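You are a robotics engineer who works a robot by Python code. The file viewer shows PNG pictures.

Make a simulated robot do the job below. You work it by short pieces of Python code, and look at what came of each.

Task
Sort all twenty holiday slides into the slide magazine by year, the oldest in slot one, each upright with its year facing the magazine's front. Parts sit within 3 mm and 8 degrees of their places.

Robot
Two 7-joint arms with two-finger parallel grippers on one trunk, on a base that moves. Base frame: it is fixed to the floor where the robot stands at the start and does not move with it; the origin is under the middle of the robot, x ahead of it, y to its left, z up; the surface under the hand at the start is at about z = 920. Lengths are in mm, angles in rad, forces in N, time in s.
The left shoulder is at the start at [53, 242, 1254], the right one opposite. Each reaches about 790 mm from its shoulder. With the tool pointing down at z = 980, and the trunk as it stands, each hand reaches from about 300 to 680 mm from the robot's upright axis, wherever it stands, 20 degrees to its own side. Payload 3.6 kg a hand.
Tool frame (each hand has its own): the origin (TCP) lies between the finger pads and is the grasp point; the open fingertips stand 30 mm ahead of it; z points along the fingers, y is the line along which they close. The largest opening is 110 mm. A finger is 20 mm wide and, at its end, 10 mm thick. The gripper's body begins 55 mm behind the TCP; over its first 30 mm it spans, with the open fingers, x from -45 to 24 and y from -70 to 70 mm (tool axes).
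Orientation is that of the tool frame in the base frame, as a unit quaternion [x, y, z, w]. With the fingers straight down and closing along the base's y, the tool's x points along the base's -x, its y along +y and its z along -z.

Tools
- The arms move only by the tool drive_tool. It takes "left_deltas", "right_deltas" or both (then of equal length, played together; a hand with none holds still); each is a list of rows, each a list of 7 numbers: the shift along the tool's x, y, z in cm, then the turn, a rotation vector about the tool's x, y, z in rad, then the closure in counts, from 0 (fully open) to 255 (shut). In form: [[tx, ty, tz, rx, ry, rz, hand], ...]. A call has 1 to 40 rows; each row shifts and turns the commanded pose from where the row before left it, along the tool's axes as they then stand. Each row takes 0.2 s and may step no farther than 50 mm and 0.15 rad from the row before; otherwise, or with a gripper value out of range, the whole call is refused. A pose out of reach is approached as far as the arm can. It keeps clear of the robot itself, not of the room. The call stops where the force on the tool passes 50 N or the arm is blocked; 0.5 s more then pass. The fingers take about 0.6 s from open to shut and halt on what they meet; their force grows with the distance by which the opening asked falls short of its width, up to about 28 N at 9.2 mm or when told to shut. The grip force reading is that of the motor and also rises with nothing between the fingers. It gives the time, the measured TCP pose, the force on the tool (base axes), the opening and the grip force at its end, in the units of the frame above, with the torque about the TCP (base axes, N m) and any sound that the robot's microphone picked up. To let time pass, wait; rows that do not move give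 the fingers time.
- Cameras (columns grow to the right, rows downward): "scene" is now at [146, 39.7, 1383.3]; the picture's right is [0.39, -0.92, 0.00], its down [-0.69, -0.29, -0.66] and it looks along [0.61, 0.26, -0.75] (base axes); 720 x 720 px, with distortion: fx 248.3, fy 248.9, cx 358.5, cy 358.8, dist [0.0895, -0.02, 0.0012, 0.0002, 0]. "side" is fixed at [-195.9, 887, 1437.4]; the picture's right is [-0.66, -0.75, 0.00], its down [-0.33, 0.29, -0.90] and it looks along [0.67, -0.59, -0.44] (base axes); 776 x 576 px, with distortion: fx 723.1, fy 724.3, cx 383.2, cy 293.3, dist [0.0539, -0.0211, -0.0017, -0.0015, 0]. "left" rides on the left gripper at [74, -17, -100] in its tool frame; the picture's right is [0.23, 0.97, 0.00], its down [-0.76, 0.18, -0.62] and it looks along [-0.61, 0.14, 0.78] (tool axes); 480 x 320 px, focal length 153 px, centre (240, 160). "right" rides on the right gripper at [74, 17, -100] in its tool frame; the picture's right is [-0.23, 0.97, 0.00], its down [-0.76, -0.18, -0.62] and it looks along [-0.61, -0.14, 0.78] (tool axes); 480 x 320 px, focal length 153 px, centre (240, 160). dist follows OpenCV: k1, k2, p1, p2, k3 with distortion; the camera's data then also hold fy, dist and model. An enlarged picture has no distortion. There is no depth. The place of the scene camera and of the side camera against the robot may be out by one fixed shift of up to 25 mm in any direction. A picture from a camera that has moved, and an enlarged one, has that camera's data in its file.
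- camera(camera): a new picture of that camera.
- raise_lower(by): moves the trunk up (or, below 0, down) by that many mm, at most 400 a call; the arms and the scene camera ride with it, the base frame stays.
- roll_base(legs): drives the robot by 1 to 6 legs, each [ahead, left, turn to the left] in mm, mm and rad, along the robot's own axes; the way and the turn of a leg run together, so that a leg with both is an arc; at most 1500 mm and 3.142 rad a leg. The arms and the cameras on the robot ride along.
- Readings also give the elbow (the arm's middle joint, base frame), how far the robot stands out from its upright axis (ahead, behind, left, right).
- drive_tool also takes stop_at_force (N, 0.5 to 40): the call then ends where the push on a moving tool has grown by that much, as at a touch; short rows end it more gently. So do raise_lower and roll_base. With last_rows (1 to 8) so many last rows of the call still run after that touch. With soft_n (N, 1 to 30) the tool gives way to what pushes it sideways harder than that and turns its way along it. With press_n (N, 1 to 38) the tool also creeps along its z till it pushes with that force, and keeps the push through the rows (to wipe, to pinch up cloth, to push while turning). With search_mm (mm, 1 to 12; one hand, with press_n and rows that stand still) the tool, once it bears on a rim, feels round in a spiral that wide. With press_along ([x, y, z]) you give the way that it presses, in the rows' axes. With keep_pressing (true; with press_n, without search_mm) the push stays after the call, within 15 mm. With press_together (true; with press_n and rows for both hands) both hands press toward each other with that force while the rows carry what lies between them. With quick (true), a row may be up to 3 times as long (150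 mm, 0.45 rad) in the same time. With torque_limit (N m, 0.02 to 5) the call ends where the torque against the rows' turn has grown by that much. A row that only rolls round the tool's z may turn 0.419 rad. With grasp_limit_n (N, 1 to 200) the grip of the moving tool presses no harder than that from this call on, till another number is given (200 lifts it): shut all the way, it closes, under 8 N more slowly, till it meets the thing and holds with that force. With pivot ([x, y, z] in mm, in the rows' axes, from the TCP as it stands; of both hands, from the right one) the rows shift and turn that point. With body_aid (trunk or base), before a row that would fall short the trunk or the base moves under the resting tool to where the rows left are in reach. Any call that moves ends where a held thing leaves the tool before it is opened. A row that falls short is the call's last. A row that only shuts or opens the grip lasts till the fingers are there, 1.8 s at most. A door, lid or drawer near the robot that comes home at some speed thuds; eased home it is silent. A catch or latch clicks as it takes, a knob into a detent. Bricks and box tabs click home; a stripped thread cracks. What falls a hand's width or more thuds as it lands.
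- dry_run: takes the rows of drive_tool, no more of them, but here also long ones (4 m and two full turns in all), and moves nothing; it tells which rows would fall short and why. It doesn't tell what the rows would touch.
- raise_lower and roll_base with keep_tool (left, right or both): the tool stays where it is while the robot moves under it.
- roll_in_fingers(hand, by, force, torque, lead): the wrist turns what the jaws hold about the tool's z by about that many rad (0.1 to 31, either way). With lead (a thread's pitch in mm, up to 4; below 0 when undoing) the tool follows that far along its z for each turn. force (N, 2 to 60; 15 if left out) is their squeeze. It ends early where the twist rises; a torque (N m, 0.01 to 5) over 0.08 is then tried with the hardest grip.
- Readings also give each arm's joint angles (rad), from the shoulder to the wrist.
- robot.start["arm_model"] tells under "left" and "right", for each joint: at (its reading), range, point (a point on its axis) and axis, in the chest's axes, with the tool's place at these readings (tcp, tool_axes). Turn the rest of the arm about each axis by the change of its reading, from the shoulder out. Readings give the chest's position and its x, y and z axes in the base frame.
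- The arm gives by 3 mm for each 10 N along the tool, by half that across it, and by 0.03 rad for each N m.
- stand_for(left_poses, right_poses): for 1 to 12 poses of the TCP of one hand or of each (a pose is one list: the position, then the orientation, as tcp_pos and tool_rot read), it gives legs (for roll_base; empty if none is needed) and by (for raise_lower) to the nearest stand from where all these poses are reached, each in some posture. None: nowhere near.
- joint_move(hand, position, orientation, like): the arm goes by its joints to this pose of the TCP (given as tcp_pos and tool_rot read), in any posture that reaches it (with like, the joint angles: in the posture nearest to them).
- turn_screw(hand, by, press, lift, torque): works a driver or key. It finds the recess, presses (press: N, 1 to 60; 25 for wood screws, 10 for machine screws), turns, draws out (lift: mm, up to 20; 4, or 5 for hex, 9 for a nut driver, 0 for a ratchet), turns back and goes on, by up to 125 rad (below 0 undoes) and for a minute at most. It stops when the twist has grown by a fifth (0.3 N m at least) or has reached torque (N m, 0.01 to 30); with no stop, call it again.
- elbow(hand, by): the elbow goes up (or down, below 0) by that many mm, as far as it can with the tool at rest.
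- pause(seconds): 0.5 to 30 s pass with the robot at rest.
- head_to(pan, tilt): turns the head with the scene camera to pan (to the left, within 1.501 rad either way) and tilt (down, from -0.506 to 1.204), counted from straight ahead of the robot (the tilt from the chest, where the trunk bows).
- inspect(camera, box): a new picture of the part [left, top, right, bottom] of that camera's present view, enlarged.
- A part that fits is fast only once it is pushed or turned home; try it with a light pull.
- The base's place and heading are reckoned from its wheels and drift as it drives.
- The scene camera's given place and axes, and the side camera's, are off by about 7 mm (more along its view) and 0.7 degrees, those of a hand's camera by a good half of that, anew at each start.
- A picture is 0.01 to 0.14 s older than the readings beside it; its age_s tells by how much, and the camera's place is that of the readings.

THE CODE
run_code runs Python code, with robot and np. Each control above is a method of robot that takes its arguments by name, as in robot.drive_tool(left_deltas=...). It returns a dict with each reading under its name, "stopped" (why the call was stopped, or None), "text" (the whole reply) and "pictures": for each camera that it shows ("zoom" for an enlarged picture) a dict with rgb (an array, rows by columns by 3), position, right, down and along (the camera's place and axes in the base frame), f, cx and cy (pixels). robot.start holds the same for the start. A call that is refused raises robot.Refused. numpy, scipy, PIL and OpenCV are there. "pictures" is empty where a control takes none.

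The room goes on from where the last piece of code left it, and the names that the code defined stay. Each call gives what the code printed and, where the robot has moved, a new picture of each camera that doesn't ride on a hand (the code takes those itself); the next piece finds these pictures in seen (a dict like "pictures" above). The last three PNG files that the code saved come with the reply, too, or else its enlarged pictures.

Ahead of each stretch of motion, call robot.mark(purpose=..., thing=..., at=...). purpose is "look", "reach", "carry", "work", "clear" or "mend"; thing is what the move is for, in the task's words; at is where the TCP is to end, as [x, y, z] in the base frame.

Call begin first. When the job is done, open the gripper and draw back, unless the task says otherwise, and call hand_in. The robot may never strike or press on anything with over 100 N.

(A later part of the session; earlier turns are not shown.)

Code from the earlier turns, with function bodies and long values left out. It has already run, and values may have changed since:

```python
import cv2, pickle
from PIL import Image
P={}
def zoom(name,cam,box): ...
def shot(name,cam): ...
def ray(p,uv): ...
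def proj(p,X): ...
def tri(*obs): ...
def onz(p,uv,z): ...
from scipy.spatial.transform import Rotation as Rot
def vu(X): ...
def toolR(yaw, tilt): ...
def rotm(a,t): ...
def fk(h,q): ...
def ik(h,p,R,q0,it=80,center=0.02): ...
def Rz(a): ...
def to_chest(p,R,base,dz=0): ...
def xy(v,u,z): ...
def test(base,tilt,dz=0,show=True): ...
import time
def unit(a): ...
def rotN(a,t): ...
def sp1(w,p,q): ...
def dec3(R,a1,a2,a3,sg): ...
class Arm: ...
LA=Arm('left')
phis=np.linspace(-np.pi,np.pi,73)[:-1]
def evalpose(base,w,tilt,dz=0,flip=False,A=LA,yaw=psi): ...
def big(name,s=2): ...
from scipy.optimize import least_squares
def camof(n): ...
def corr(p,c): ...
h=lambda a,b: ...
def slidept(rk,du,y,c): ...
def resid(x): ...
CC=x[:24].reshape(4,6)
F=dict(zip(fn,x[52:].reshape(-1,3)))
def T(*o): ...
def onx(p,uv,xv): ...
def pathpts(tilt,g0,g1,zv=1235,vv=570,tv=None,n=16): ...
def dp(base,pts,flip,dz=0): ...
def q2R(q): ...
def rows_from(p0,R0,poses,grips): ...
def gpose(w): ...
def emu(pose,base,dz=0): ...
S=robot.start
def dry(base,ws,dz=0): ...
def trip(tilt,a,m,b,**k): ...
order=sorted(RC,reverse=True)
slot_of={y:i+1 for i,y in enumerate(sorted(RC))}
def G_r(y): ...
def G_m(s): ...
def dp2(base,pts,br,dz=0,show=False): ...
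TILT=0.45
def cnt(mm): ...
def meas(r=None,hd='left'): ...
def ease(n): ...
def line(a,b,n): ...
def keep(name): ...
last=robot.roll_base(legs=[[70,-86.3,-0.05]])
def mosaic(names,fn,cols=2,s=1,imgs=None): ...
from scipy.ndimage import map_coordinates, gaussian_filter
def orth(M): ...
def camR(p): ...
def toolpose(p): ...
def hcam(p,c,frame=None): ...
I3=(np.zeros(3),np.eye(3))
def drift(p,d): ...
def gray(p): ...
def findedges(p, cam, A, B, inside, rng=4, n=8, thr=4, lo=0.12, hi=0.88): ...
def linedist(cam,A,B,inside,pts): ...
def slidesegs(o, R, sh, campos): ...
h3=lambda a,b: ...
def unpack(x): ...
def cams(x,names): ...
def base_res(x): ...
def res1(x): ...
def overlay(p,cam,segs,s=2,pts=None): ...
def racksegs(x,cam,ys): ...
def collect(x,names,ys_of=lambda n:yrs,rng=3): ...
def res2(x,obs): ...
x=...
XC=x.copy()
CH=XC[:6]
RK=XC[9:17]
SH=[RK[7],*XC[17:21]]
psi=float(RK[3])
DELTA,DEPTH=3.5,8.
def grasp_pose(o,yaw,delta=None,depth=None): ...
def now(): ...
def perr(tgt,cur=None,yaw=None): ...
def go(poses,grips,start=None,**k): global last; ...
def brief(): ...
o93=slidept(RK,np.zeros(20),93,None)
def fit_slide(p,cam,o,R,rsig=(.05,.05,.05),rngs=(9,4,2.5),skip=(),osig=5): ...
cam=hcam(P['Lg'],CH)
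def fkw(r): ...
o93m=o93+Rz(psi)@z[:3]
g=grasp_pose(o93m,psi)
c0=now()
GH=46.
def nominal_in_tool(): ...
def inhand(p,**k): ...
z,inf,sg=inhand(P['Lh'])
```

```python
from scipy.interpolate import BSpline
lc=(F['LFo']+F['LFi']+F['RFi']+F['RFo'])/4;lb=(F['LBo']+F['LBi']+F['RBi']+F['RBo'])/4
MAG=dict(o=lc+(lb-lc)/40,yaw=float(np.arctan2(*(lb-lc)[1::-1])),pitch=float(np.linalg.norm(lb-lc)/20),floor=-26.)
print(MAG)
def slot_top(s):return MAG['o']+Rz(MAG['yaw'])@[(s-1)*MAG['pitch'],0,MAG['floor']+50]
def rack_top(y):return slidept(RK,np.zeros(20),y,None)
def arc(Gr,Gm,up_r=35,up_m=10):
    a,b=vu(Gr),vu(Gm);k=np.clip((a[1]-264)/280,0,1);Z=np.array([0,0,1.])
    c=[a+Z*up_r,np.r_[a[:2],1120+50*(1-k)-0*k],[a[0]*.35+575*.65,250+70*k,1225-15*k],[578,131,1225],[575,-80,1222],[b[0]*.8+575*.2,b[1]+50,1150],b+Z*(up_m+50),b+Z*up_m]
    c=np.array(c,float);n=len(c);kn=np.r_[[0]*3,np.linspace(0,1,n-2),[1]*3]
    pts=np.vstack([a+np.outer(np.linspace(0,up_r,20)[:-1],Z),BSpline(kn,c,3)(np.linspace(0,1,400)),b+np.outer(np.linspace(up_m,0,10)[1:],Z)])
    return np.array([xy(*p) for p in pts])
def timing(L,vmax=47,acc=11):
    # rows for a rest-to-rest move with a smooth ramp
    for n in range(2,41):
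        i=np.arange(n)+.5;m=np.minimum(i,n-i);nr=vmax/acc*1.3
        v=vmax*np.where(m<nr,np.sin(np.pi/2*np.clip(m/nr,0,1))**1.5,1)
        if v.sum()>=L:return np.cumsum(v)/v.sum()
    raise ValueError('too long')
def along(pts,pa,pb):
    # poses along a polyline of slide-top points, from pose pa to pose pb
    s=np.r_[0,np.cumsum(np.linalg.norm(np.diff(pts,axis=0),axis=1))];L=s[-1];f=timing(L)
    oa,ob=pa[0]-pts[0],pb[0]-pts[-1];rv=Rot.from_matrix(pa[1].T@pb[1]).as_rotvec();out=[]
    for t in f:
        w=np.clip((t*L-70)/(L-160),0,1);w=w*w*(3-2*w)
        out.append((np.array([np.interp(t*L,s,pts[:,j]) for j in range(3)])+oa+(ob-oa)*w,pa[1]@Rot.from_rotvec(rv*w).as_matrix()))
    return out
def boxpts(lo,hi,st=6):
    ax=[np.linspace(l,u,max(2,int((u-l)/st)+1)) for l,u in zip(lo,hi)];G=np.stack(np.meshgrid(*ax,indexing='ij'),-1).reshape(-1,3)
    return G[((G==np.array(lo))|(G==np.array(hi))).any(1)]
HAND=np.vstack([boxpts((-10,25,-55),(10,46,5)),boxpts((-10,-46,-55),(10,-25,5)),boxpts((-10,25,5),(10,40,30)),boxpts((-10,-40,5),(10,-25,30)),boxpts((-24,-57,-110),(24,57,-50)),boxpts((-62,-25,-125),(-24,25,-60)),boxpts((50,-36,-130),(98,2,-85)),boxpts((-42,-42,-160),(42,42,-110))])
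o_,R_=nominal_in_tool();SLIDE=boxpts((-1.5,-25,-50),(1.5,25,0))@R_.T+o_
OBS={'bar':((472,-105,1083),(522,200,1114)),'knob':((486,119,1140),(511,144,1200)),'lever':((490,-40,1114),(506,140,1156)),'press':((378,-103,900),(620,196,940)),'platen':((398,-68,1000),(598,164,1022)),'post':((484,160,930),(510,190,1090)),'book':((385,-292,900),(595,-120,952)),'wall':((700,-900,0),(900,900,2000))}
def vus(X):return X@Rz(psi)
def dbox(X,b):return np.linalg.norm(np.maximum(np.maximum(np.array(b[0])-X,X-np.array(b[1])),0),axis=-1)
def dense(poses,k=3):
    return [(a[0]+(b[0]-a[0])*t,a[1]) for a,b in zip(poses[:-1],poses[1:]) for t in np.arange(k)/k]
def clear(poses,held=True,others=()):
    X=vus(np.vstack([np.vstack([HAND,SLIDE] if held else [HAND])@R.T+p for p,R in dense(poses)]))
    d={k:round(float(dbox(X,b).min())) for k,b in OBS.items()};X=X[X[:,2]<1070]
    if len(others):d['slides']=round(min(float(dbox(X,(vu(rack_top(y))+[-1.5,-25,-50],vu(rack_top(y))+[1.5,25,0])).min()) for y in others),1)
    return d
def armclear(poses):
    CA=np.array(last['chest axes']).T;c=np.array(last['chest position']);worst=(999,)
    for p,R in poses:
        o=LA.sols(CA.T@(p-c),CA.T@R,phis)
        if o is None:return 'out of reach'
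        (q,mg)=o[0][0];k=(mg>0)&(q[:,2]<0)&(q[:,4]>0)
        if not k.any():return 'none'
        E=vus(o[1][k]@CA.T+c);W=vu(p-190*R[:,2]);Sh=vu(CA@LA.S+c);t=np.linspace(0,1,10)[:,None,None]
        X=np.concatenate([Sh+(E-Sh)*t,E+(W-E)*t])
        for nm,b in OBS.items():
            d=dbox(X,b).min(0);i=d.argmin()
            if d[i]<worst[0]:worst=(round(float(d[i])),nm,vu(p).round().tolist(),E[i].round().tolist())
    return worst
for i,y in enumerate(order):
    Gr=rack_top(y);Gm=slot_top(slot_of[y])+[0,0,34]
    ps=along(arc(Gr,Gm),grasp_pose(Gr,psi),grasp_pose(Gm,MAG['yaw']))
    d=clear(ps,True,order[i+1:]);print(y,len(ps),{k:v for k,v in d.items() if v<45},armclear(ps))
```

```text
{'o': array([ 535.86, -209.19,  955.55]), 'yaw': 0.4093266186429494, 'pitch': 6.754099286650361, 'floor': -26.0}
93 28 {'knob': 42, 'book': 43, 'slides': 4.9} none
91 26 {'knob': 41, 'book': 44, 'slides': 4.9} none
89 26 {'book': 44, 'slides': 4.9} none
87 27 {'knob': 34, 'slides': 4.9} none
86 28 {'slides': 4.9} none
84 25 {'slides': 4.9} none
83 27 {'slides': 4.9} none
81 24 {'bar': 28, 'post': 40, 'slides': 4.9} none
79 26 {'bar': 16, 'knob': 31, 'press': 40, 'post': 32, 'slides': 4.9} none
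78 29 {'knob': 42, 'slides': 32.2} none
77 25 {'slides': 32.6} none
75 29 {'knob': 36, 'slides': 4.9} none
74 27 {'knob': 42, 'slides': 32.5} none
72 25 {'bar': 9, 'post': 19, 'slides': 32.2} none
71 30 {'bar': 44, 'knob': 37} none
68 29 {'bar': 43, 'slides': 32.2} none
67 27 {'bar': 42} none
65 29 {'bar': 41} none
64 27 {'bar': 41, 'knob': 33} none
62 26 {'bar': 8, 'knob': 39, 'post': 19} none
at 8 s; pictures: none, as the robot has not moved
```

```python
y=93;Gr=rack_top(y);Gm=slot_top(20)+[0,0,34]
ps=along(arc(Gr,Gm),grasp_pose(Gr,psi),grasp_pose(Gm,MAG['yaw']))
def listarm(ps):
  CA=np.array(last['chest axes']).T;c=np.array(last['chest position'])
  for p,R in ps:
    o=LA.sols(CA.T@(p-c),CA.T@R,phis);(q,mg)=o[0][0];k=(mg>0)&(q[:,2]<0)&(q[:,4]>0);E=vus(o[1]@CA.T+c)
    if k.any():
        i=np.where(k)[0];j=i[mg[i].argmax()];print(vu(p).round(),'d%.0f'%o[2],k.sum(),E[i[0]].round(),E[i[-1]].round(),q[j],'%.2f'%mg[j])
    else:print(vu(p).round(),'d%.0f'%o[2],'none',(mg>0).sum(),q[mg.argmax()],mg.max())
listarm(ps)
print(robot.dry_run(left_deltas=rows_from(*now(),ps,[cnt(GH)]*len(ps)))['text'])
```

```text
[ 508.  475. 1016.] d457 none 53 [ 1.54  0.57  1.74  1.62 -0.39 -1.95 -1.21] 0.8302283134224218
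[ 508.  475. 1028.] d455 none 49 [ 1.56  0.57  1.7   1.62 -0.4  -1.98 -1.19] 0.8607995033016871
[ 508.  475. 1052.] d453 none 43 [ 1.68  0.58  1.67  1.64 -0.51 -1.94 -1.23] 0.8773650003788831
[ 509.  470. 1087.] d449 none 36 [ 2.11  0.57  1.69  1.66 -1.02 -1.56 -1.45] 0.8556111289906461
[ 512.  453. 1125.] d438 none 33 [ 2.1   0.48  1.59  1.71 -0.97 -1.7  -1.35] 0.8047949806633301
[ 517.  422. 1159.] d422 none 29 [ 2.21  0.36  1.57  1.79 -1.1  -1.64 -1.33] 0.7275609097914983
[ 524.  384. 1183.] d404 none 27 [ 1.97  0.25  1.4   1.87 -0.75 -2.04 -1.07] 0.6430700111849468
[ 531.  343. 1201.] d386 none 26 [ 1.85  0.14  1.29  1.95 -0.57 -2.26 -0.85] 0.5457994781941196
[ 538.  300. 1215.] d370 none 24 [-0.54  1.29  1.32  2.02  2.3  -2.41  1.39] 0.45445512973199875
[ 544.  255. 1225.] d357 none 24 [-0.48  1.38  1.23  2.07  2.32 -2.38  1.54] 0.44277431729560535
[ 549.  210. 1232.] d347 none 23 [-0.08  1.48  0.79  2.11  2.33 -2.36  1.69] 0.40294656916079274
[ 553.  165. 1236.] d341 4 [ 354.  354. 1224.] [ 323.  374. 1276.] [ 1.3   1.48 -0.61  2.14  2.34 -2.35  1.84] 0.38
[ 556.  119. 1237.] d338 6 [ 383.  332. 1239.] [ 333.  357. 1331.] [ 1.77  1.37 -1.11  2.15  2.35 -2.35  1.98] 0.37
[ 557.   73. 1238.] d341 9 [ 410.  305. 1253.] [ 334.  322. 1403.] [ 1.89  1.23 -1.26  2.14  2.35 -2.35  2.12] 0.38
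[ 557.   27. 1237.] d348 10 [ 434.  273. 1267.] [ 350.  283. 1435.] [ 1.94  1.09 -1.34  2.11  2.34 -2.34  2.24] 0.40
[ 557.  -19. 1234.] d359 13 [ 459.  228. 1262.] [ 350.  228. 1477.] [ 1.97  0.95 -1.4   2.06  2.31 -2.31  2.32] 0.45
[ 557.  -64. 1228.] d375 14 [ 472.  192. 1274.] [ 354.  175. 1497.] [ 1.99  0.81 -1.47  2.    2.27 -2.26  2.38] 0.52
[ 556. -109. 1220.] d394 16 [ 483.  147. 1268.] [ 351.  119. 1510.] [ 2.1   0.67 -1.64  1.91  2.21 -2.08  2.34] 0.60
[ 555. -154. 1210.] d416 17 [ 487.  103. 1261.] [ 355.   73. 1506.] [ 2.18  0.52 -1.79  1.81  2.17 -1.9   2.3 ] 0.69
[ 554. -198. 1197.] d441 19 [ 485.   62. 1255.] [ 341.   16. 1503.] [ 2.17  0.37 -1.84  1.7   2.15 -1.82  2.29] 0.71
[ 553. -241. 1180.] d467 20 [ 475.   17. 1233.] [ 351.  -18. 1482.] [ 2.04  0.26 -1.74  1.56  2.11 -1.91  2.35] 0.65
[ 552. -281. 1159.] d494 22 [ 459.  -23. 1214.] [ 345.  -61. 1459.] [ 1.87  0.14 -1.59  1.41  2.02 -2.06  2.4 ] 0.54
[ 551. -318. 1132.] d520 25 [ 419.  -75. 1166.] [ 360.  -85. 1423.] [ 1.77  0.01 -1.54  1.26  1.91 -2.07  2.37] 0.41
[ 551. -345. 1099.] d539 30 [ 363. -120. 1133.] [ 361. -111. 1389.] [ 1.71 -0.08 -1.58  1.12  1.82 -1.98  2.3 ] 0.32
[ 550. -357. 1066.] d549 28 [ 365. -116. 1129.] [ 371. -120. 1358.] [ 1.61 -0.13 -1.54  1.04  1.7  -1.96  2.26] 0.27
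[ 550. -360. 1043.] d553 27 [ 361. -114. 1121.] [ 380. -121. 1337.] [ 1.58 -0.15 -1.57  1.01  1.65 -1.9   2.24] 0.25
[ 550. -360. 1031.] d554 27 [ 360. -113. 1116.] [ 380. -123. 1330.] [ 1.56 -0.15 -1.58  1.01  1.62 -1.87  2.23] 0.25
[ 550. -360. 1028.] d554 27 [ 359. -112. 1115.] [ 380. -123. 1328.] [ 1.55 -0.15 -1.58  1.    1.62 -1.87  2.23] 0.25
every row is in reach
at 8 s; pictures: scene, side
```

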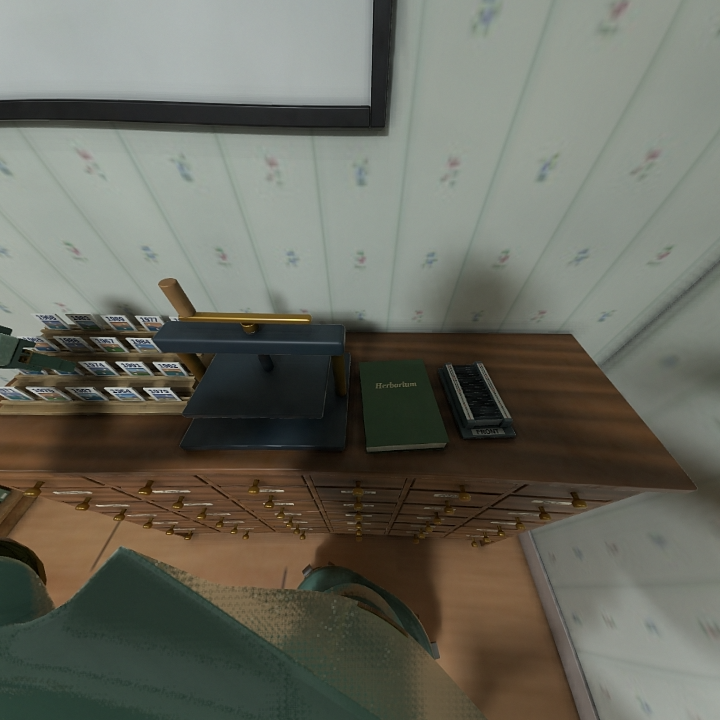

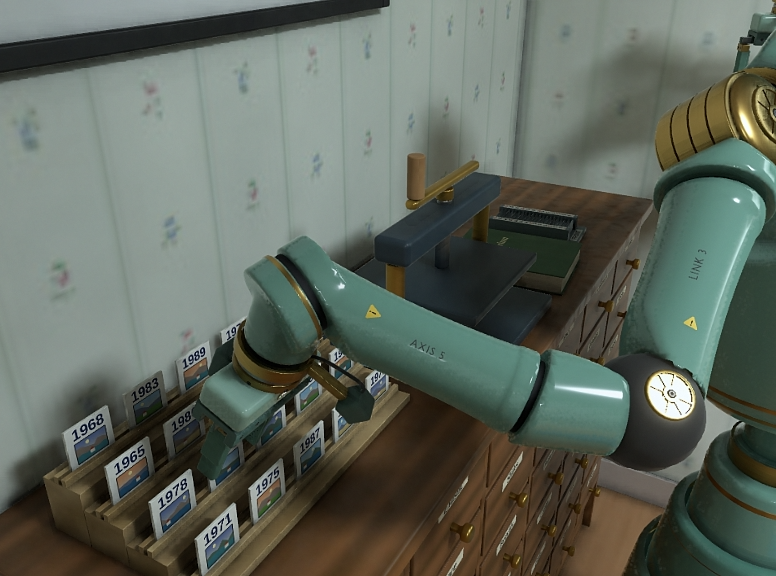

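```python
sd=corr(seen['side'],CC[1]);E=np.array(last['left_elbow']);uv=proj(sd,E);dd=(E-sd['position'])@sd['along'];print(uv,'mm/px',dd/723,'sphere radius',58*dd/723)
def armclear(poses):
    CA=np.array(last['chest axes']).T;c=np.array(last['chest position']);worst={}
    ph=np.linspace(-np.pi,np.pi,181)[:-1]
    for p,R in poses:
        o=LA.sols(CA.T@(p-c),CA.T@R,ph)
        if o is None:return 'out of reach'
        k=np.zeros(len(ph),bool)
        for br in(0,2):(q,mg)=o[0][br];k|=(mg>0)&(q[:,2]<0)&(q[:,4]>0)
        if not k.any():return 'none',vu(p)
        E=vus(o[1][k]@CA.T+c);W=vu(p-190*R[:,2]);Sh=vu(CA@LA.S+c);t=np.linspace(0,1,14)[:,None,None]
        X=np.concatenate([Sh+(E-Sh)*t,E+(W-E)*t])
        for nm in('knob','bar','lever'):
            d=dbox(X,OBS[nm]).min(0);i=d.argmin()
            if d[i]<worst.get(nm,[999])[0]:worst[nm]=(round(float(d[i])),int(vu(p)[1]),E[i].round().astype(int).tolist())
    return worst
def arc(Gr,Gm,up_r=35,up_m=10):
    a,b=vu(Gr),vu(Gm);k=np.clip((a[1]-264)/280,0,1);Z=np.array([0,0,1.])
    c=[a+Z*up_r,np.r_[a[:2],1120+50*(1-k)],[a[0]*.35+575*.65,250+70*k,1225-15*k],[578,131,1230],[570,-90,1245],[b[0]*.8+570*.2,b[1]+50,1175],b+Z*(up_m+55),b+Z*up_m]
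    c=np.array(c,float);n=len(c);kn=np.r_[[0]*3,np.linspace(0,1,n-2),[1]*3]
    pts=np.vstack([a+np.outer(np.linspace(0,up_r,20)[:-1],Z),BSpline(kn,c,3)(np.linspace(0,1,400)),b+np.outer(np.linspace(up_m,0,10)[1:],Z)])
    return np.array([xy(*p) for p in pts])
for y in(93,79,71,68,62):
    Gr=rack_top(y);Gm=slot_top(slot_of[y])+[0,0,34]
    ps=along(arc(Gr,Gm),grasp_pose(Gr,psi),grasp_pose(Gm,MAG['yaw']));print(y,len(ps),armclear(ps))
```

```text
[638.87 413.04] mm/px 0.8023543195963176 sphere radius 46.536550536586425
93 28 {'knob': (89, -167, [485, 91, 1284]), 'bar': (76, -360, [404, -89, 1153]), 'lever': (72, -293, [452, -40, 1217])}
79 26 {'knob': (89, -130, [484, 126, 1289]), 'bar': (77, -364, [404, -86, 1150]), 'lever': (79, -330, [431, -71, 1197])}
71 30 {'knob': (94, -137, [483, 120, 1294]), 'bar': (80, -368, [402, -91, 1154]), 'lever': (87, -334, [433, -72, 1213])}
68 29 {'knob': (94, -139, [483, 118, 1294]), 'bar': (81, -368, [400, -92, 1152]), 'lever': (90, -334, [433, -72, 1218])}
62 26 {'knob': (99, -109, [479, 150, 1298]), 'bar': (85, -370, [396, -98, 1153]), 'lever': (102, -359, [414, -94, 1198])}
at 8 s; pictures: none, as the robot has not moved
```

```python
y=93;c0=now();Gr=o93m;Gm=slot_top(20)+[0,0,42];hv=grasp_pose(Gm,MAG['yaw'])
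ps=along(arc(Gr,Gm),c0,hv);print(len(ps),clear(ps))
robot.mark(purpose='carry',thing='slide 1993',at=list(map(float,grasp_pose(slot_top(20),MAG['yaw'])[0])))
go(ps,cnt(GH),start=c0);brief();print(perr(hv,yaw=MAG['yaw']),now()[0]-meas()[0]);print(last['chest position'])
zoom('Lh','left',[190,95,300,168])
z,inf,sg=inhand(P['Lh']);print(z[:3],z[3:]*57.3,inf)
zoom('Lm','left',[150,10,360,150]);big('Lm',2);zoom('sd_m','side',[470,170,600,267]);zoom('sc_m','scene',[415,325,535,445])
```

```text
28 {'bar': 67, 'knob': 44, 'lever': 67, 'press': 224, 'platen': 150, 'post': 95, 'book': 46, 'wall': 113}
t 14.0 F [0.0, -0.6, 0.6] op 49.5 gf 9.6 elb [ 431.  -80. 1246.] q [1.639, -0.148, -1.698, 1.025, 1.724, -1.796, 2.232] []
(array([-0.68,  0.85,  2.04]), array([ 0.03, -0.1 , -0.05])) [0.8  0.11 1.15]
[101.4, -92.0, 1255.6]
[-0.3  -0.15 -0.15] [-0.56 -0.6  -0.02] {'n': 76, 'inl': 70, 'med': 0.06}
at 14 s; pictures: scene, side, Lm.png, sd_m.png, sc_m.png
```

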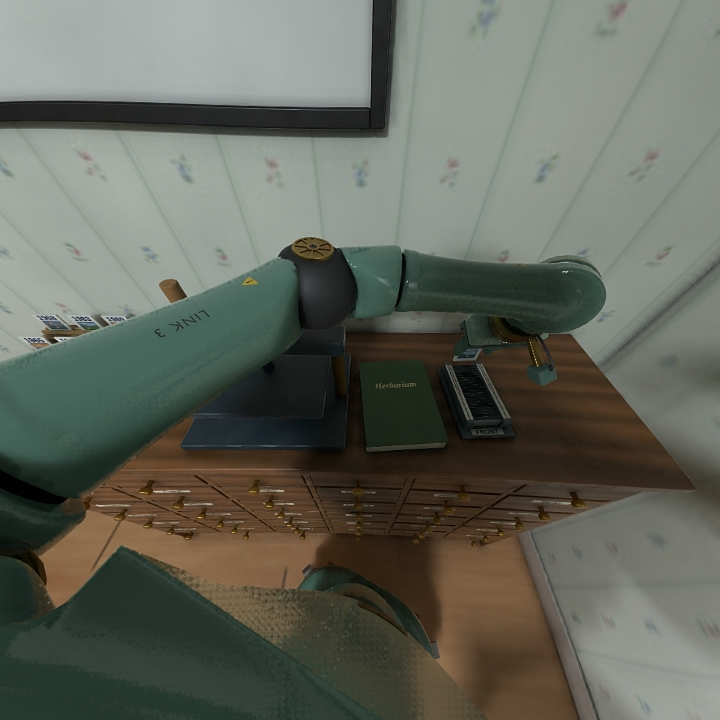

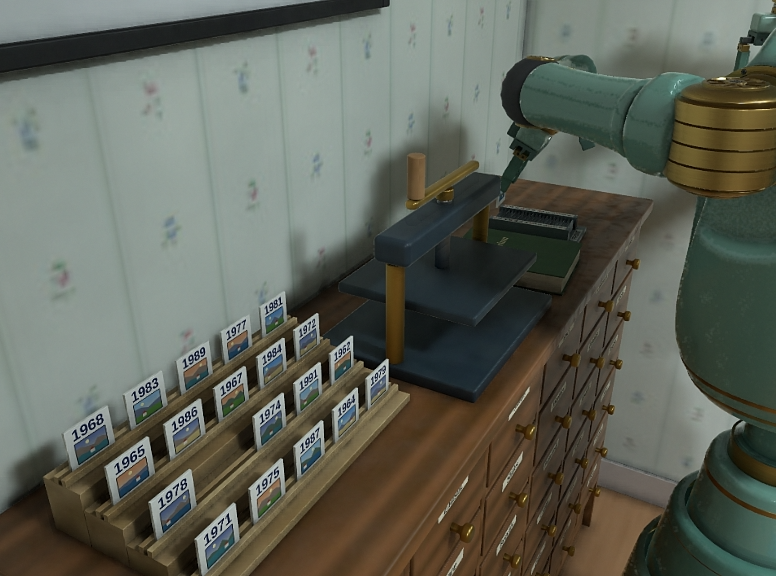

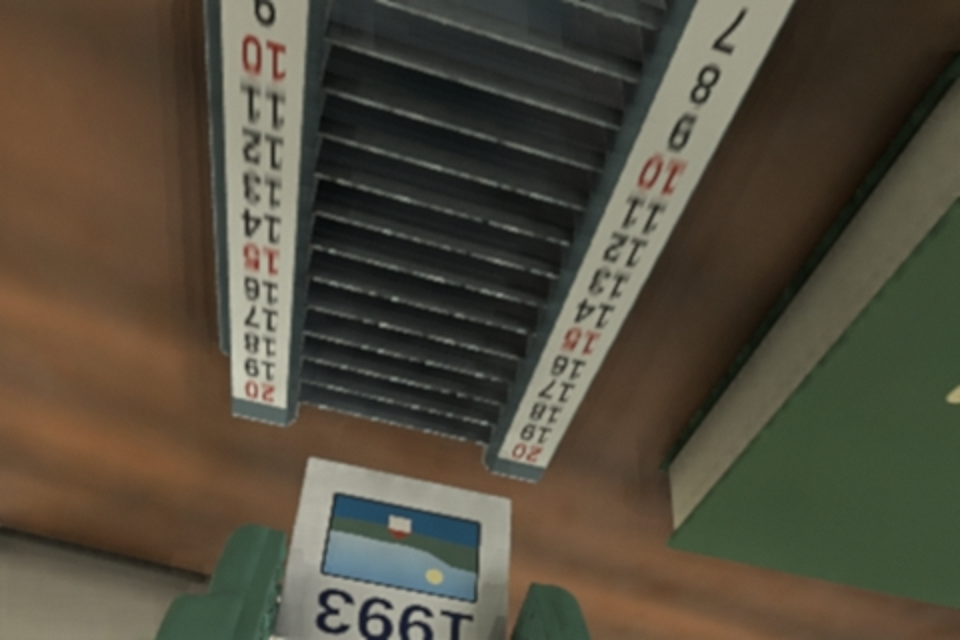

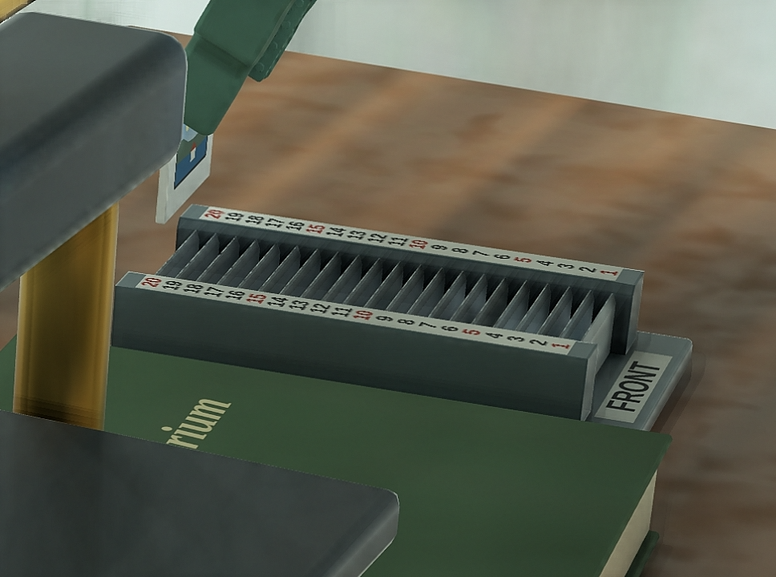

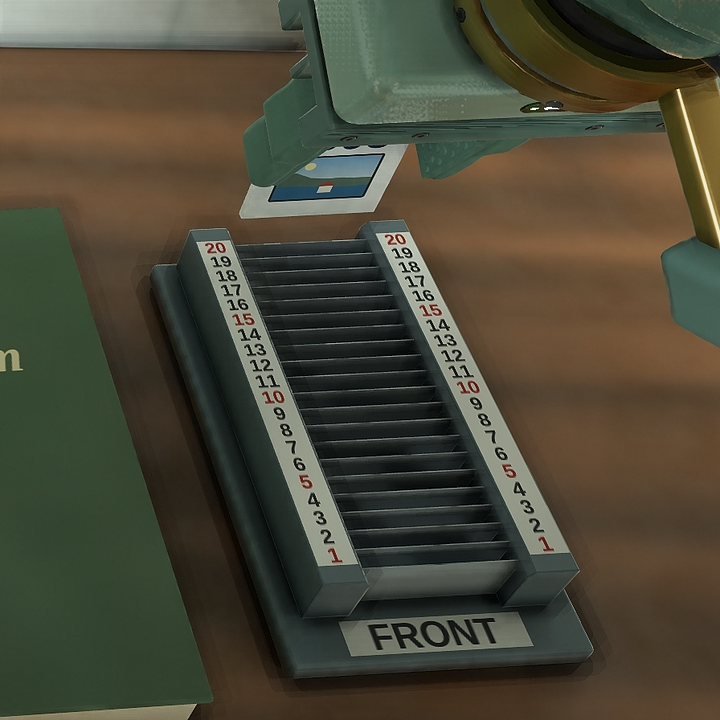

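```python
zoom('Lm2','left',[190,60,290,127]);big('Lm2',2);zoom('Lm3','left',[180,0,330,100]);big('Lm3',2)
hz=z.copy();o_,R_=nominal_in_tool();TP=toolpose(P['Lm'])
So=TP[0]+TP[1]@(o_+R_@hz[:3]);SR=TP[1]@R_@Rot.from_rotvec(hz[3:]).as_matrix()
# m: x,y,z,yaw,li,lo,L
def mp(m,v,u,zz=0):return m[:3]+Rz(m[3])@np.array([v,u,zz])
def lab(m,k):return mp(m,(m[6] if k[1]=='B' else 0),(1 if k[0]=='L' else -1)*(m[4] if k[2]=='i' else m[5]))
mm=[('Lm','RBo',h(232,399)),('Lm','RBi',h(287,409)),('Lm','LBi',h(497,458)),('Lm','LBo',h(546,468))]
mm+=[('sc_m',k,uv) for k,uv in dict(LBo=(196,241),LBi=(231,241),LFo=(319,566),LFi=(360,564),RBi=(377,233),RBo=(410,233),RFi=(529,554),RFo=(570,552)).items()]
mm+=[('sd_m',k,uv) for k,uv in dict(LBo=(136,288),LBi=(146,275),LFo=(568,356),LFi=(578,342),RBi=(198,219),RBo=(208,207),RFi=(616,282),RFo=(624,267)).items()]
ms=[('sc_m',(-1.5,25,-50),(240,219)),('sc_m',(-1.5,-25,-50),(374,212)),('sd_m',(-1.5,25,-50),(165,223)),('sd_m',(1.5,25,-50),(156,221)),('sd_m',(-1.5,-25,-50),(210,174))]
def mcams(w,names):return {n:(hcam(P[n],CH) if n[0]=='L' else corr(P[n],w[7:13] if n[:2]=='sc' else w[13:19])) for n in names}
def prior(w):return list((w[7:10]-CC[0,:3])/3)+list((w[10:13]-CC[0,3:])/.004)+list((w[13:16]-CC[1,:3])/3)+list((w[16:19]-CC[1,3:])/.003)
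def r3(w):
    C=mcams(w,['Lm','sc_m','sd_m']);r=prior(w)
    for n,k,uv in mm:r+=list((proj(C[n],lab(w,k))-uv)/(.7 if n=='Lm' else 1.2))
    for n,X,uv in ms:r+=list((proj(C[n],So+SR@X)-uv)/1)
    return np.array(r)
w=np.r_[lc,MAG['yaw'],27.8,41,135,CC[0],CC[1]];s=least_squares(r3,w,x_scale='jac');w=s.x
print(s.cost,w[:7],w[3],lc);print(s.fun)
print('slide bottom in mag frame',Rz(w[3]).T@(So+SR@[0,0,-50]-w[:3]))
```

```text
20.250493130325868 [ 534.45 -216.25  954.92    0.41   27.9    41.24  136.24] 0.4138218857631431 [ 532.76 -210.53  955.55]
[-0.84 -0.64  0.82 -0.37 -0.38  0.14  0.29 -0.15 -0.24 -0.85  0.53 -0.16  0.77 -1.86 -0.59 -0.49  0.12 -1.66 -0.66 -1.12 -0.12  0.59 -0.43 -0.84 -0.59  0.25
 -0.61 -0.03 -1.83 -0.15 -0.71 -1.57  0.79  0.19  0.45 -0.07 -1.6  -0.41  0.54 -1.04  0.07 -0.22 -0.35 -0.93 -0.71 -0.46  0.62 -1.03 -0.27 -0.6   0.34  0.52
  1.23  0.55  1.28  0.73  0.05  1.32 -0.15  1.8   1.28  0.34]
slide bottom in mag frame [132.12   5.54  18.56]
at 14 s; pictures: Lm2.png, Lm3.png
```

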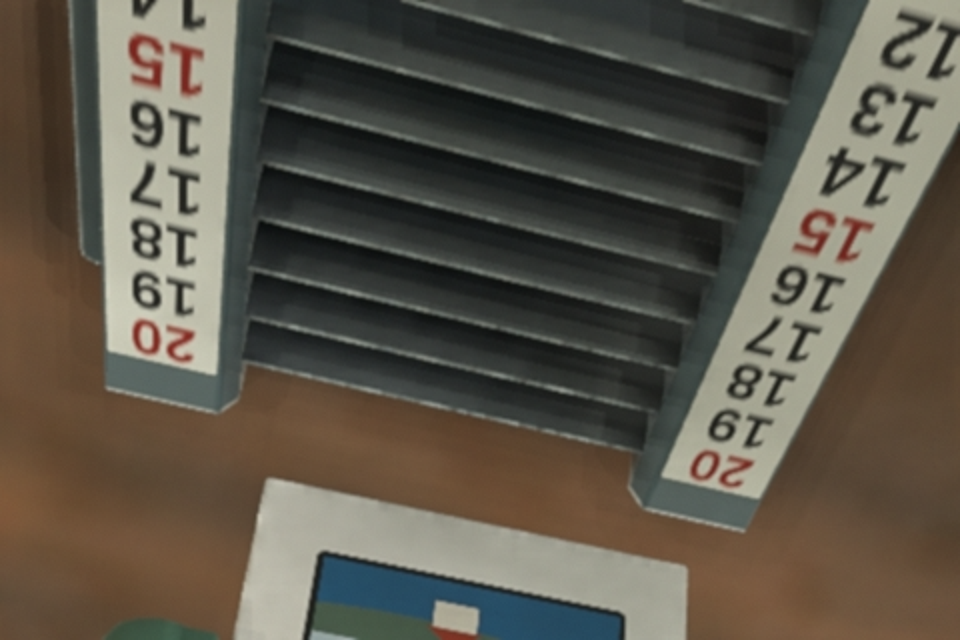

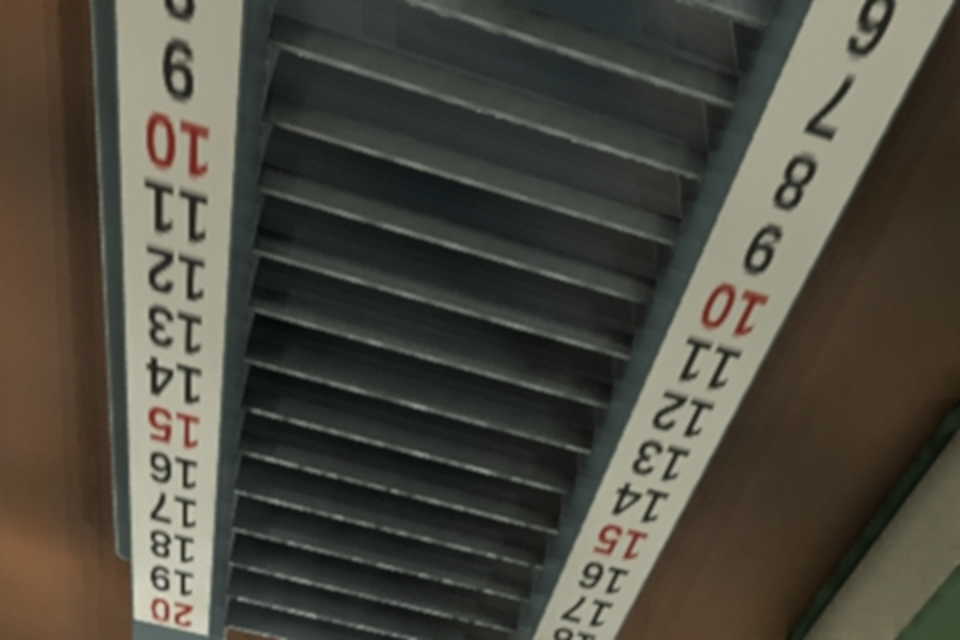

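```python
rid=[('Lm2',k,-1,h(*uv)) for k,uv in {20:(243,361),19:(245,317),18:(249,268),17:(254,218),16:(258,163),15:(263,100),14:(270,38)}.items()]
rid+=[('Lm2',k,1,h(*uv)) for k,uv in {20:(642,452),19:(656,413),18:(676,370),17:(695,325),16:(716,274),15:(736,221),14:(760,164),13:(786,103)}.items()]
rid+=[('Lm3',k,-1,h(*uv)) for k,uv in {14:(243,407),13:(246,360),12:(250,308),11:(254,250),10:(259,188),9:(265,120),8:(270,44)}.items()]
rid+=[('Lm3',k,1,h(*uv)) for k,uv in {13:(590,454),12:(608,408),11:(630,358),10:(652,303),9:(674,244),8:(702,179),7:(734,107)}.items()]
rid+=[('sd_mag2',k,-1,uv) for k,uv in {0:(476,158),1:(435,152),3:(354,140),5:(275,127),7:(195,116),9:(117,104),11:(40,93)}.items()]
rid+=[('sc_m',0,-1,(518,560)),('sc_m',20,-1,(370,240))]
mm2=mm+[('Lm2','RBo',h(107,351)),('Lm2','RBi',h(216,375)),('Lm2','LBi',h(661,477)),('Lm2','LBo',h(761,500)),('sd_mag2','RFo',(494,111)),('sd_mag2','RFi',(481,136)),('sd_mag2','LFi',(405,248)),('sd_mag2','LFo',(389,275))]
bot=[('sc_m',1,'o',(303,617)),('sc_m',1,'i',(352,615)),('sc_m',-1,'i',(503,608)),('sc_m',-1,'o',(550,605)),('sd_mag2',-1,'i',(499,272))]
top=[('sc_m',1,(326,583)),('sc_m',-1,(580,570)),('sd_mag2',-1,(533,118)),('sd_mag2',1,(428,281))]
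names=['Lm','Lm2','Lm3','sc_m','sd_m','sd_mag2']
def labsegs(w):
    out=[]
    for s_ in'LR':
        c=sum(lab(w,s_+k) for k in('Fi','Fo','Bi','Bo'))/4
        for a,b in(('Fi','Bi'),('Fo','Bo'),('Fi','Fo'),('Bi','Bo')):out.append((lab(w,s_+a),lab(w,s_+b),c))
    return out
def r4(w,E=None):
    C=mcams(w,names);r=prior(w);d0,pt,zd,wr,zb,wi,e=w[19:26]
    for n,k,uv in mm2:r+=list((proj(C[n],lab(w,k))-uv)/(1 if n[0]=='L' else 1.5))
    for n,X,uv in ms:r+=list((proj(C[n],So+SR@X)-uv)/.8)
    for n,k,sg,uv in rid:r+=list((proj(C[n],mp(w,d0+k*pt,sg*wr,-zd))-uv)/1.2)
    for n,sg,io,uv in bot:r+=list((proj(C[n],mp(w,-e,sg*(wi if io=='i' else w[5]),-zb))-uv)/1.5)
    for n,sg,uv in top:r+=list((proj(C[n],mp(w,-e,sg*w[5],0))-uv)/1.5)
    if E:
        for n in names:
            for s_,pts in zip(labsegs(w),E[n]):
                if len(pts):r+=list(linedist(C[n],*s_,pts)/1.)
    return np.array(r)
w=np.r_[w[:19],0,6.8,3,26,26,26,6];s=least_squares(r4,w,x_scale='jac',loss='soft_l1');w=s.x
C=mcams(w,names);E={n:[findedges(P[n],C[n],*s_,rng=2.5,n=(30 if i%4<2 else 5),thr=15,lo=.03 if i%4<2 else .2,hi=.97 if i%4<2 else .8) for i,s_ in enumerate(labsegs(w))] for n in names}
s=least_squares(r4,w,args=(E,),x_scale='jac',loss='soft_l1');w=s.x
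print(s.cost,len(s.fun),w[:7],w[3],'d0,pitch,zd,wr,zb,wi,e',w[19:],w[20]);print(np.sqrt(np.diag(np.linalg.inv(s.jac.T@s.jac)))[[0,1,2,19,20,21,23]])
print(s.fun[:12],s.fun[12+2*len(mm2):22+2*len(mm2)])
print('slide bottom in mag frame',Rz(w[3]).T@(So+SR@[0,0,-50]-w[:3]),'slot20 v',w[19]+19.5*w[20])
def magsegs(w):return labsegs(w)+[(mp(w,w[19]+k*w[20],w[22],-w[21]),mp(w,w[19]+k*w[20],-w[22],-w[21])) for k in range(21)]
C=mcams(w,names)
Image.fromarray(overlay(P['Lm2'],C['Lm2'],magsegs(w))).save('ov1.png');Image.fromarray(overlay(P['sd_m'],C['sd_m'],magsegs(w),2)[300:900,200:1400]).save('ov2.png')
```

```text
44.95686524690802 658 [ 534.21 -215.55  955.32    0.41   27.98   41.17  136.06] 0.40900913050671456 d0,pitch,zd,wr,zb,wi,e [-0.38  6.81  3.1  25.31 22.61 25.2   6.6 ] 6.809351947245541
[0.16 0.09 0.17 0.12 0.02 0.1  0.3 ]
[-0.82 -0.29  0.28 -0.36 -0.99 -0.65  0.    0.7  -0.47 -0.97  0.03 -0.51] [ 0.88  1.2   0.98  1.1   0.06  2.5  -0.18  3.12  1.3   1.5 ]
slide bottom in mag frame [132.03   5.44  18.15] slot20 v 132.39839213267422
at 14 s; pictures: ov1.png, ov2.png
```

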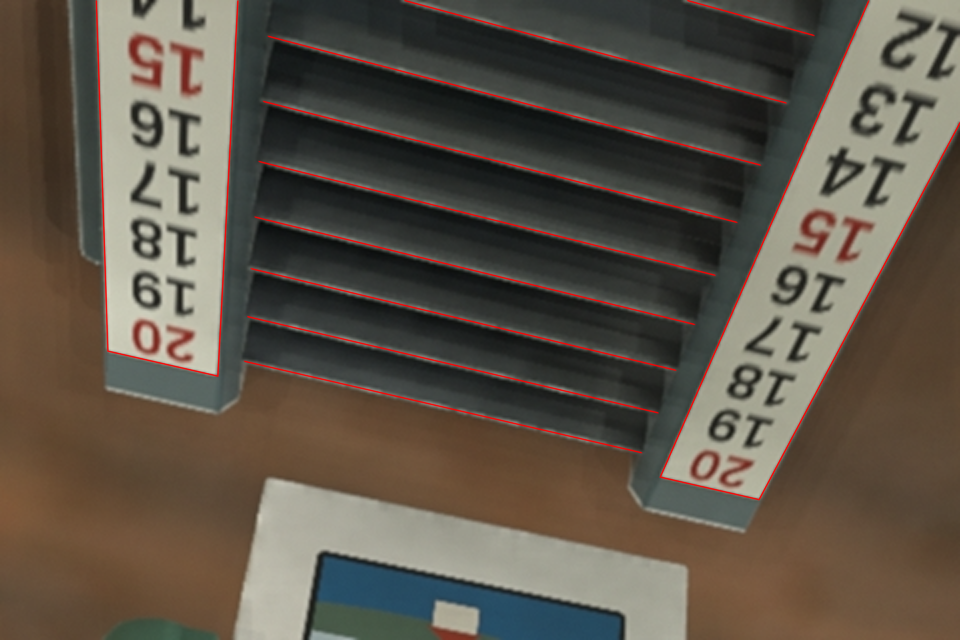

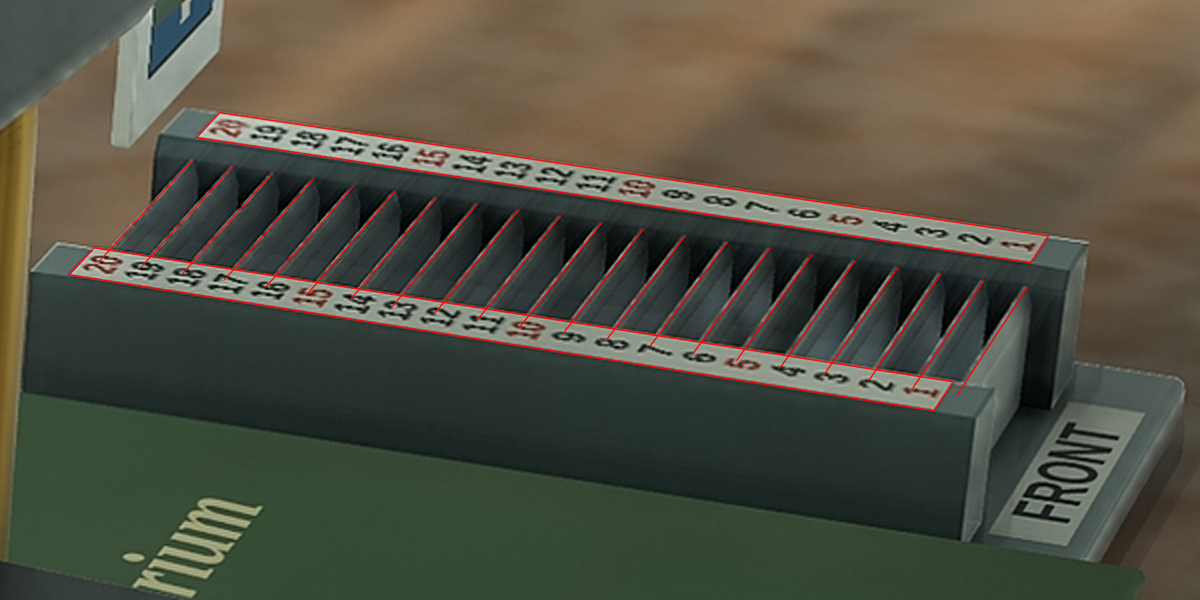

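```python
WM=w.copy();WM[19]=-0.25;WM[20]=6.8;ZB=23.
def slot_v(s):return WM[19]+(s-.5)*WM[20]
def slot_top(s,w=None):return mp(WM if w is None else w,slot_v(s),0,50-ZB)
MAG['yaw']=float(WM[3])
def snap(cam,box):return robot.inspect(camera=cam,box=box)['pictures']['zoom']
def corners(lo,hi):return np.array([[a,b,c] for a in(lo[0],hi[0]) for b in(lo[1],hi[1]) for c in(lo[2],hi[2])],float)
def hullmask(p,cam,sets,dil=4):
    M=np.zeros(p['rgb'].shape[:2],np.uint8)
    for X in sets:cv2.fillConvexPoly(M,cv2.convexHull(np.clip(proj(cam,X),-5000,5000).round().astype(np.int32)),1)
    return cv2.dilate(M,np.ones((2*dil+1,2*dil+1),np.uint8))
def unmasked(pts,M):return pts[M[pts[:,1].round().astype(int),pts[:,0].round().astype(int)]==0] if len(pts) else pts
def findridge(p,cam,A,B,rng,n=10):
    g=gray(p);a,b=proj(cam,np.array([A,B]));t=unit(b-a);nn=np.array([-t[1],t[0]]);s=np.arange(-rng-2,rng+2.01,.25);out=[]
    for f in np.linspace(.15,.85,n):
        m=a+(b-a)*f
        if not(rng+8<m[0]<g.shape[1]-rng-9 and rng+4<m[1]<g.shape[0]-rng-5):continue
        pts=m+s[:,None,None]*nn+np.arange(-6,7)[None,:,None]*t
        pr=map_coordinates(g,[pts[...,1],pts[...,0]],order=1).mean(1);d=pr[8:-8]-(pr[:-16]+pr[16:])/2;i=d.argmax()
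        if d[i]>4 and 0<i<len(d)-1:out.append(m+nn*s[8+i])
    return np.array(out).reshape(-1,2)
def fit_mag(p,cam,w0,slot,occ):
    def W(z):w=w0.copy();w[:3]+=Rz(w0[3])@np.array([z[0],z[1]-z[3]*slot_v(slot),z[2]]);w[3]+=z[3];return w
    z=np.zeros(4);M=hullmask(p,cam,occ)
    def sg(z):
        w=W(z);return labsegs(w)+[(a,b,a+Rz(w[3])@[5,0,0]) for a,b in magsegs(w)[8:8+slot+1]]
    for rng in(8,4,2):
        e=[]
        for i,s_ in enumerate(sg(z)):
            if i<8:
                A,B=s_[:2]
                if i%4<2:
                    # keep the part of the long edge that lies ahead of the camera
                    da,db=(A-cam['position'])@cam['along'],(B-cam['position'])@cam['along']
                    if da<60:A=A+(B-A)*(60-da)/(db-da)
                pts=findedges(p,cam,A,B,s_[2],rng=min(rng,5) if i%4<2 else rng,n=(50 if i%4<2 else 6),thr=12,lo=.02 if i%4<2 else .2,hi=.98 if i%4<2 else .8)
            else:pts=findridge(p,cam,*s_[:2],rng=min(rng,6),n=6) if (s_[0]-cam['position'])@cam['along']>50 else np.zeros((0,2))
            e.append(unmasked(pts,M))
        def f(z):return np.concatenate([linedist(cam,*s_,pts)/.5 for s_,pts in zip(sg(z),e) if len(pts)]+[z/[3,3,.15,.005]])
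        s=least_squares(f,z,loss='soft_l1' if rng>5 else 'cauchy',x_scale=[1,1,1,.01]);z=s.x
    rr=np.abs(s.fun[:-4])*.5
    return W(z),z,dict(n=len(rr),inl=int((rr<1).sum()),nr=sum(map(len,e[8:])),ne=sum(len(e[i]) for i in(2,3,6,7)),med=round(float(np.median(rr)),2))
FING=[corners((-10,s*25,-55),(10,s*43,30)) for s in(1,-1)]+[corners((-22,-57,-75),(22,57,-48))]
def locate(slot,save=False,held=True):
    p1=snap('left',[190,95,300,168]);p2=snap('left',[165,45,330,155]);tp=toolpose(p2);cam=hcam(p2,CH)
    z,inf,sg=inhand(p1);o_,R_=nominal_in_tool();ot=o_+R_@z[:3];Rt=R_@Rot.from_rotvec(z[3:]).as_matrix()
    occ=[X@tp[1].T+tp[0] for X in FING+[corners((-1.5,-25,-50),(1.5,25,0))@Rt.T+ot]]
    if slot<20:occ.append(corners((slot_v(slot+1)-2,-25.5,-3),(slot_v(20)+3,25.5,27.5))@Rz(WM[3]).T+WM[:3])
    w,zm,infm=fit_mag(p2,cam,WM,slot,occ)
    b=Rz(w[3]).T@(tp[0]+tp[1]@(ot+Rt@[0,0,-50])-mp(w,slot_v(slot),0,0));a=Rot.from_matrix(Rz(w[3]).T@tp[1]@Rt).as_rotvec()*57.3
    print(' in hand',z[:3],z[3:]*57.3,inf,'\n magazine',zm[:3],round(zm[3]*57.3,2),infm,'\n slide bottom from slot mouth',b,'angles',a)
    if save:
        bs=[(ot+Rt@[-1.5,-25,-50],ot+Rt@[-1.5,25,-50])]
        Image.fromarray(np.vstack([overlay(p1,hcam(p1,CH,I3),sg+bs,2),overlay(p2,cam,[s for s in magsegs(w)[:9+slot] if min((np.array(s[:2])-cam['position'])@cam['along'])>20],2)])).save('loc.png')
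    return dict(tp=tp,ot=ot,Rt=Rt,w=w,z=z,inf=inf,zm=zm,infm=infm,b=b,a=a,p1=p1,p2=p2)
t0=time.time();L=locate(20,True);print(time.time()-t0)
cm=hcam(L['p1'],CH,I3);A,B,Cc=[L['ot']+L['Rt']@v for v in([-1.5,-25,-50],[-1.5,25,-50],[-1.5,0,-40])]
pts=findedges(L['p1'],cm,A,B,Cc,rng=5);print(linedist(cm,A,B,Cc,pts),np.linalg.norm(proj(cm,A)-proj(cm,A+L['Rt']@[0,0,1])))
```

```text
in hand [-0.29 -0.15 -0.16] [-0.56 -0.59 -0.01] {'n': 76, 'inl': 70, 'med': 0.06} 
 magazine [-0.17 -0.08  0.11] -0.02 {'n': 117, 'inl': 117, 'nr': 57, 'ne': 12, 'med': 0.1} 
 slide bottom from slot mouth [-0.15  5.52 18.04] angles [-0.53 -0.69 -0.02]
2.786339044570923
[1.86 1.76 1.87 1.8  1.71 1.81 1.71 1.81] 3.0629854314532197
at 14 s; pictures: loc.png
```

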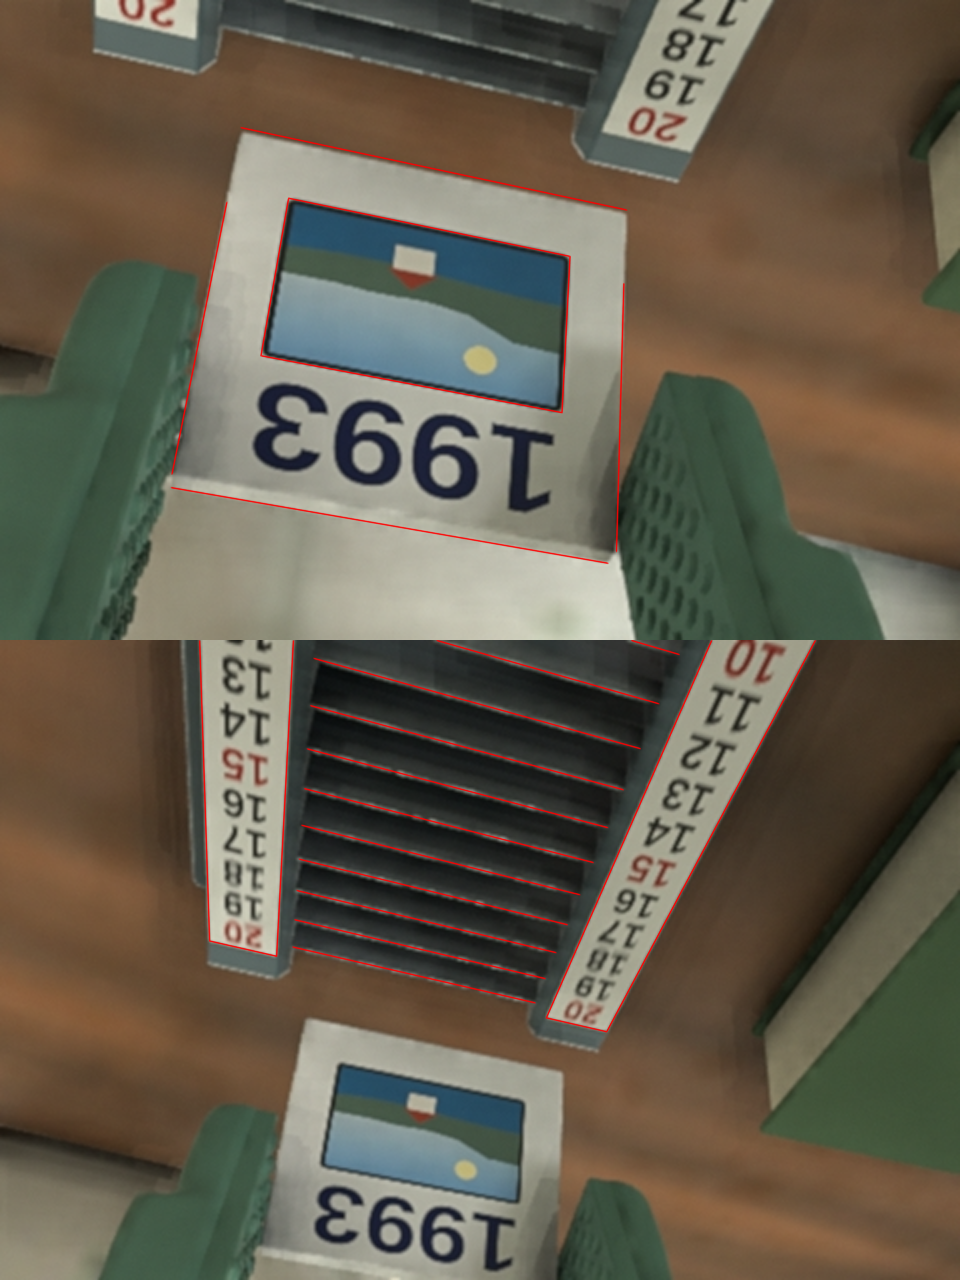

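```python
def slot_pose(L,slot,hgt,dv=0):
    w=L['w'];R=Rz(w[3])@L['Rt'].T;return mp(w,slot_v(slot)+dv,0,hgt+50)-R@L['ot'],R
t1=slot_pose(L,20,2.0)
go(line(L['tp'],t1,4),cnt(GH),start=L['tp']);brief();print(perr(t1,yaw=WM[3]))
L=locate(20);zoom('sd_m','side',[470,170,600,267]);zoom('sc_m','scene',[415,325,535,445])
```

```text
t 15.2 F [0.2, -0.5, 0.6] op 49.5 gf 9.9 elb [ 423.  -88. 1233.] q [1.602, -0.18, -1.702, 0.955, 1.695, -1.763, 2.19] []
(array([-0.22,  0.54,  0.09]), array([-0.39,  0.02, -0.01]))
 in hand [-0.27 -0.1  -0.17] [-0.66 -0.57 -0.14] {'n': 78, 'inl': 73, 'med': 0.05} 
 magazine [-0.63 -0.09  0.51] -0.06 {'n': 133, 'inl': 133, 'nr': 60, 'ne': 12, 'med': 0.1} 
 slide bottom from slot mouth [0.21 0.07 1.68] angles [-0.49  0.04 -0.11]
at 15 s; pictures: scene, side, sd_m.png, sc_m.png
```

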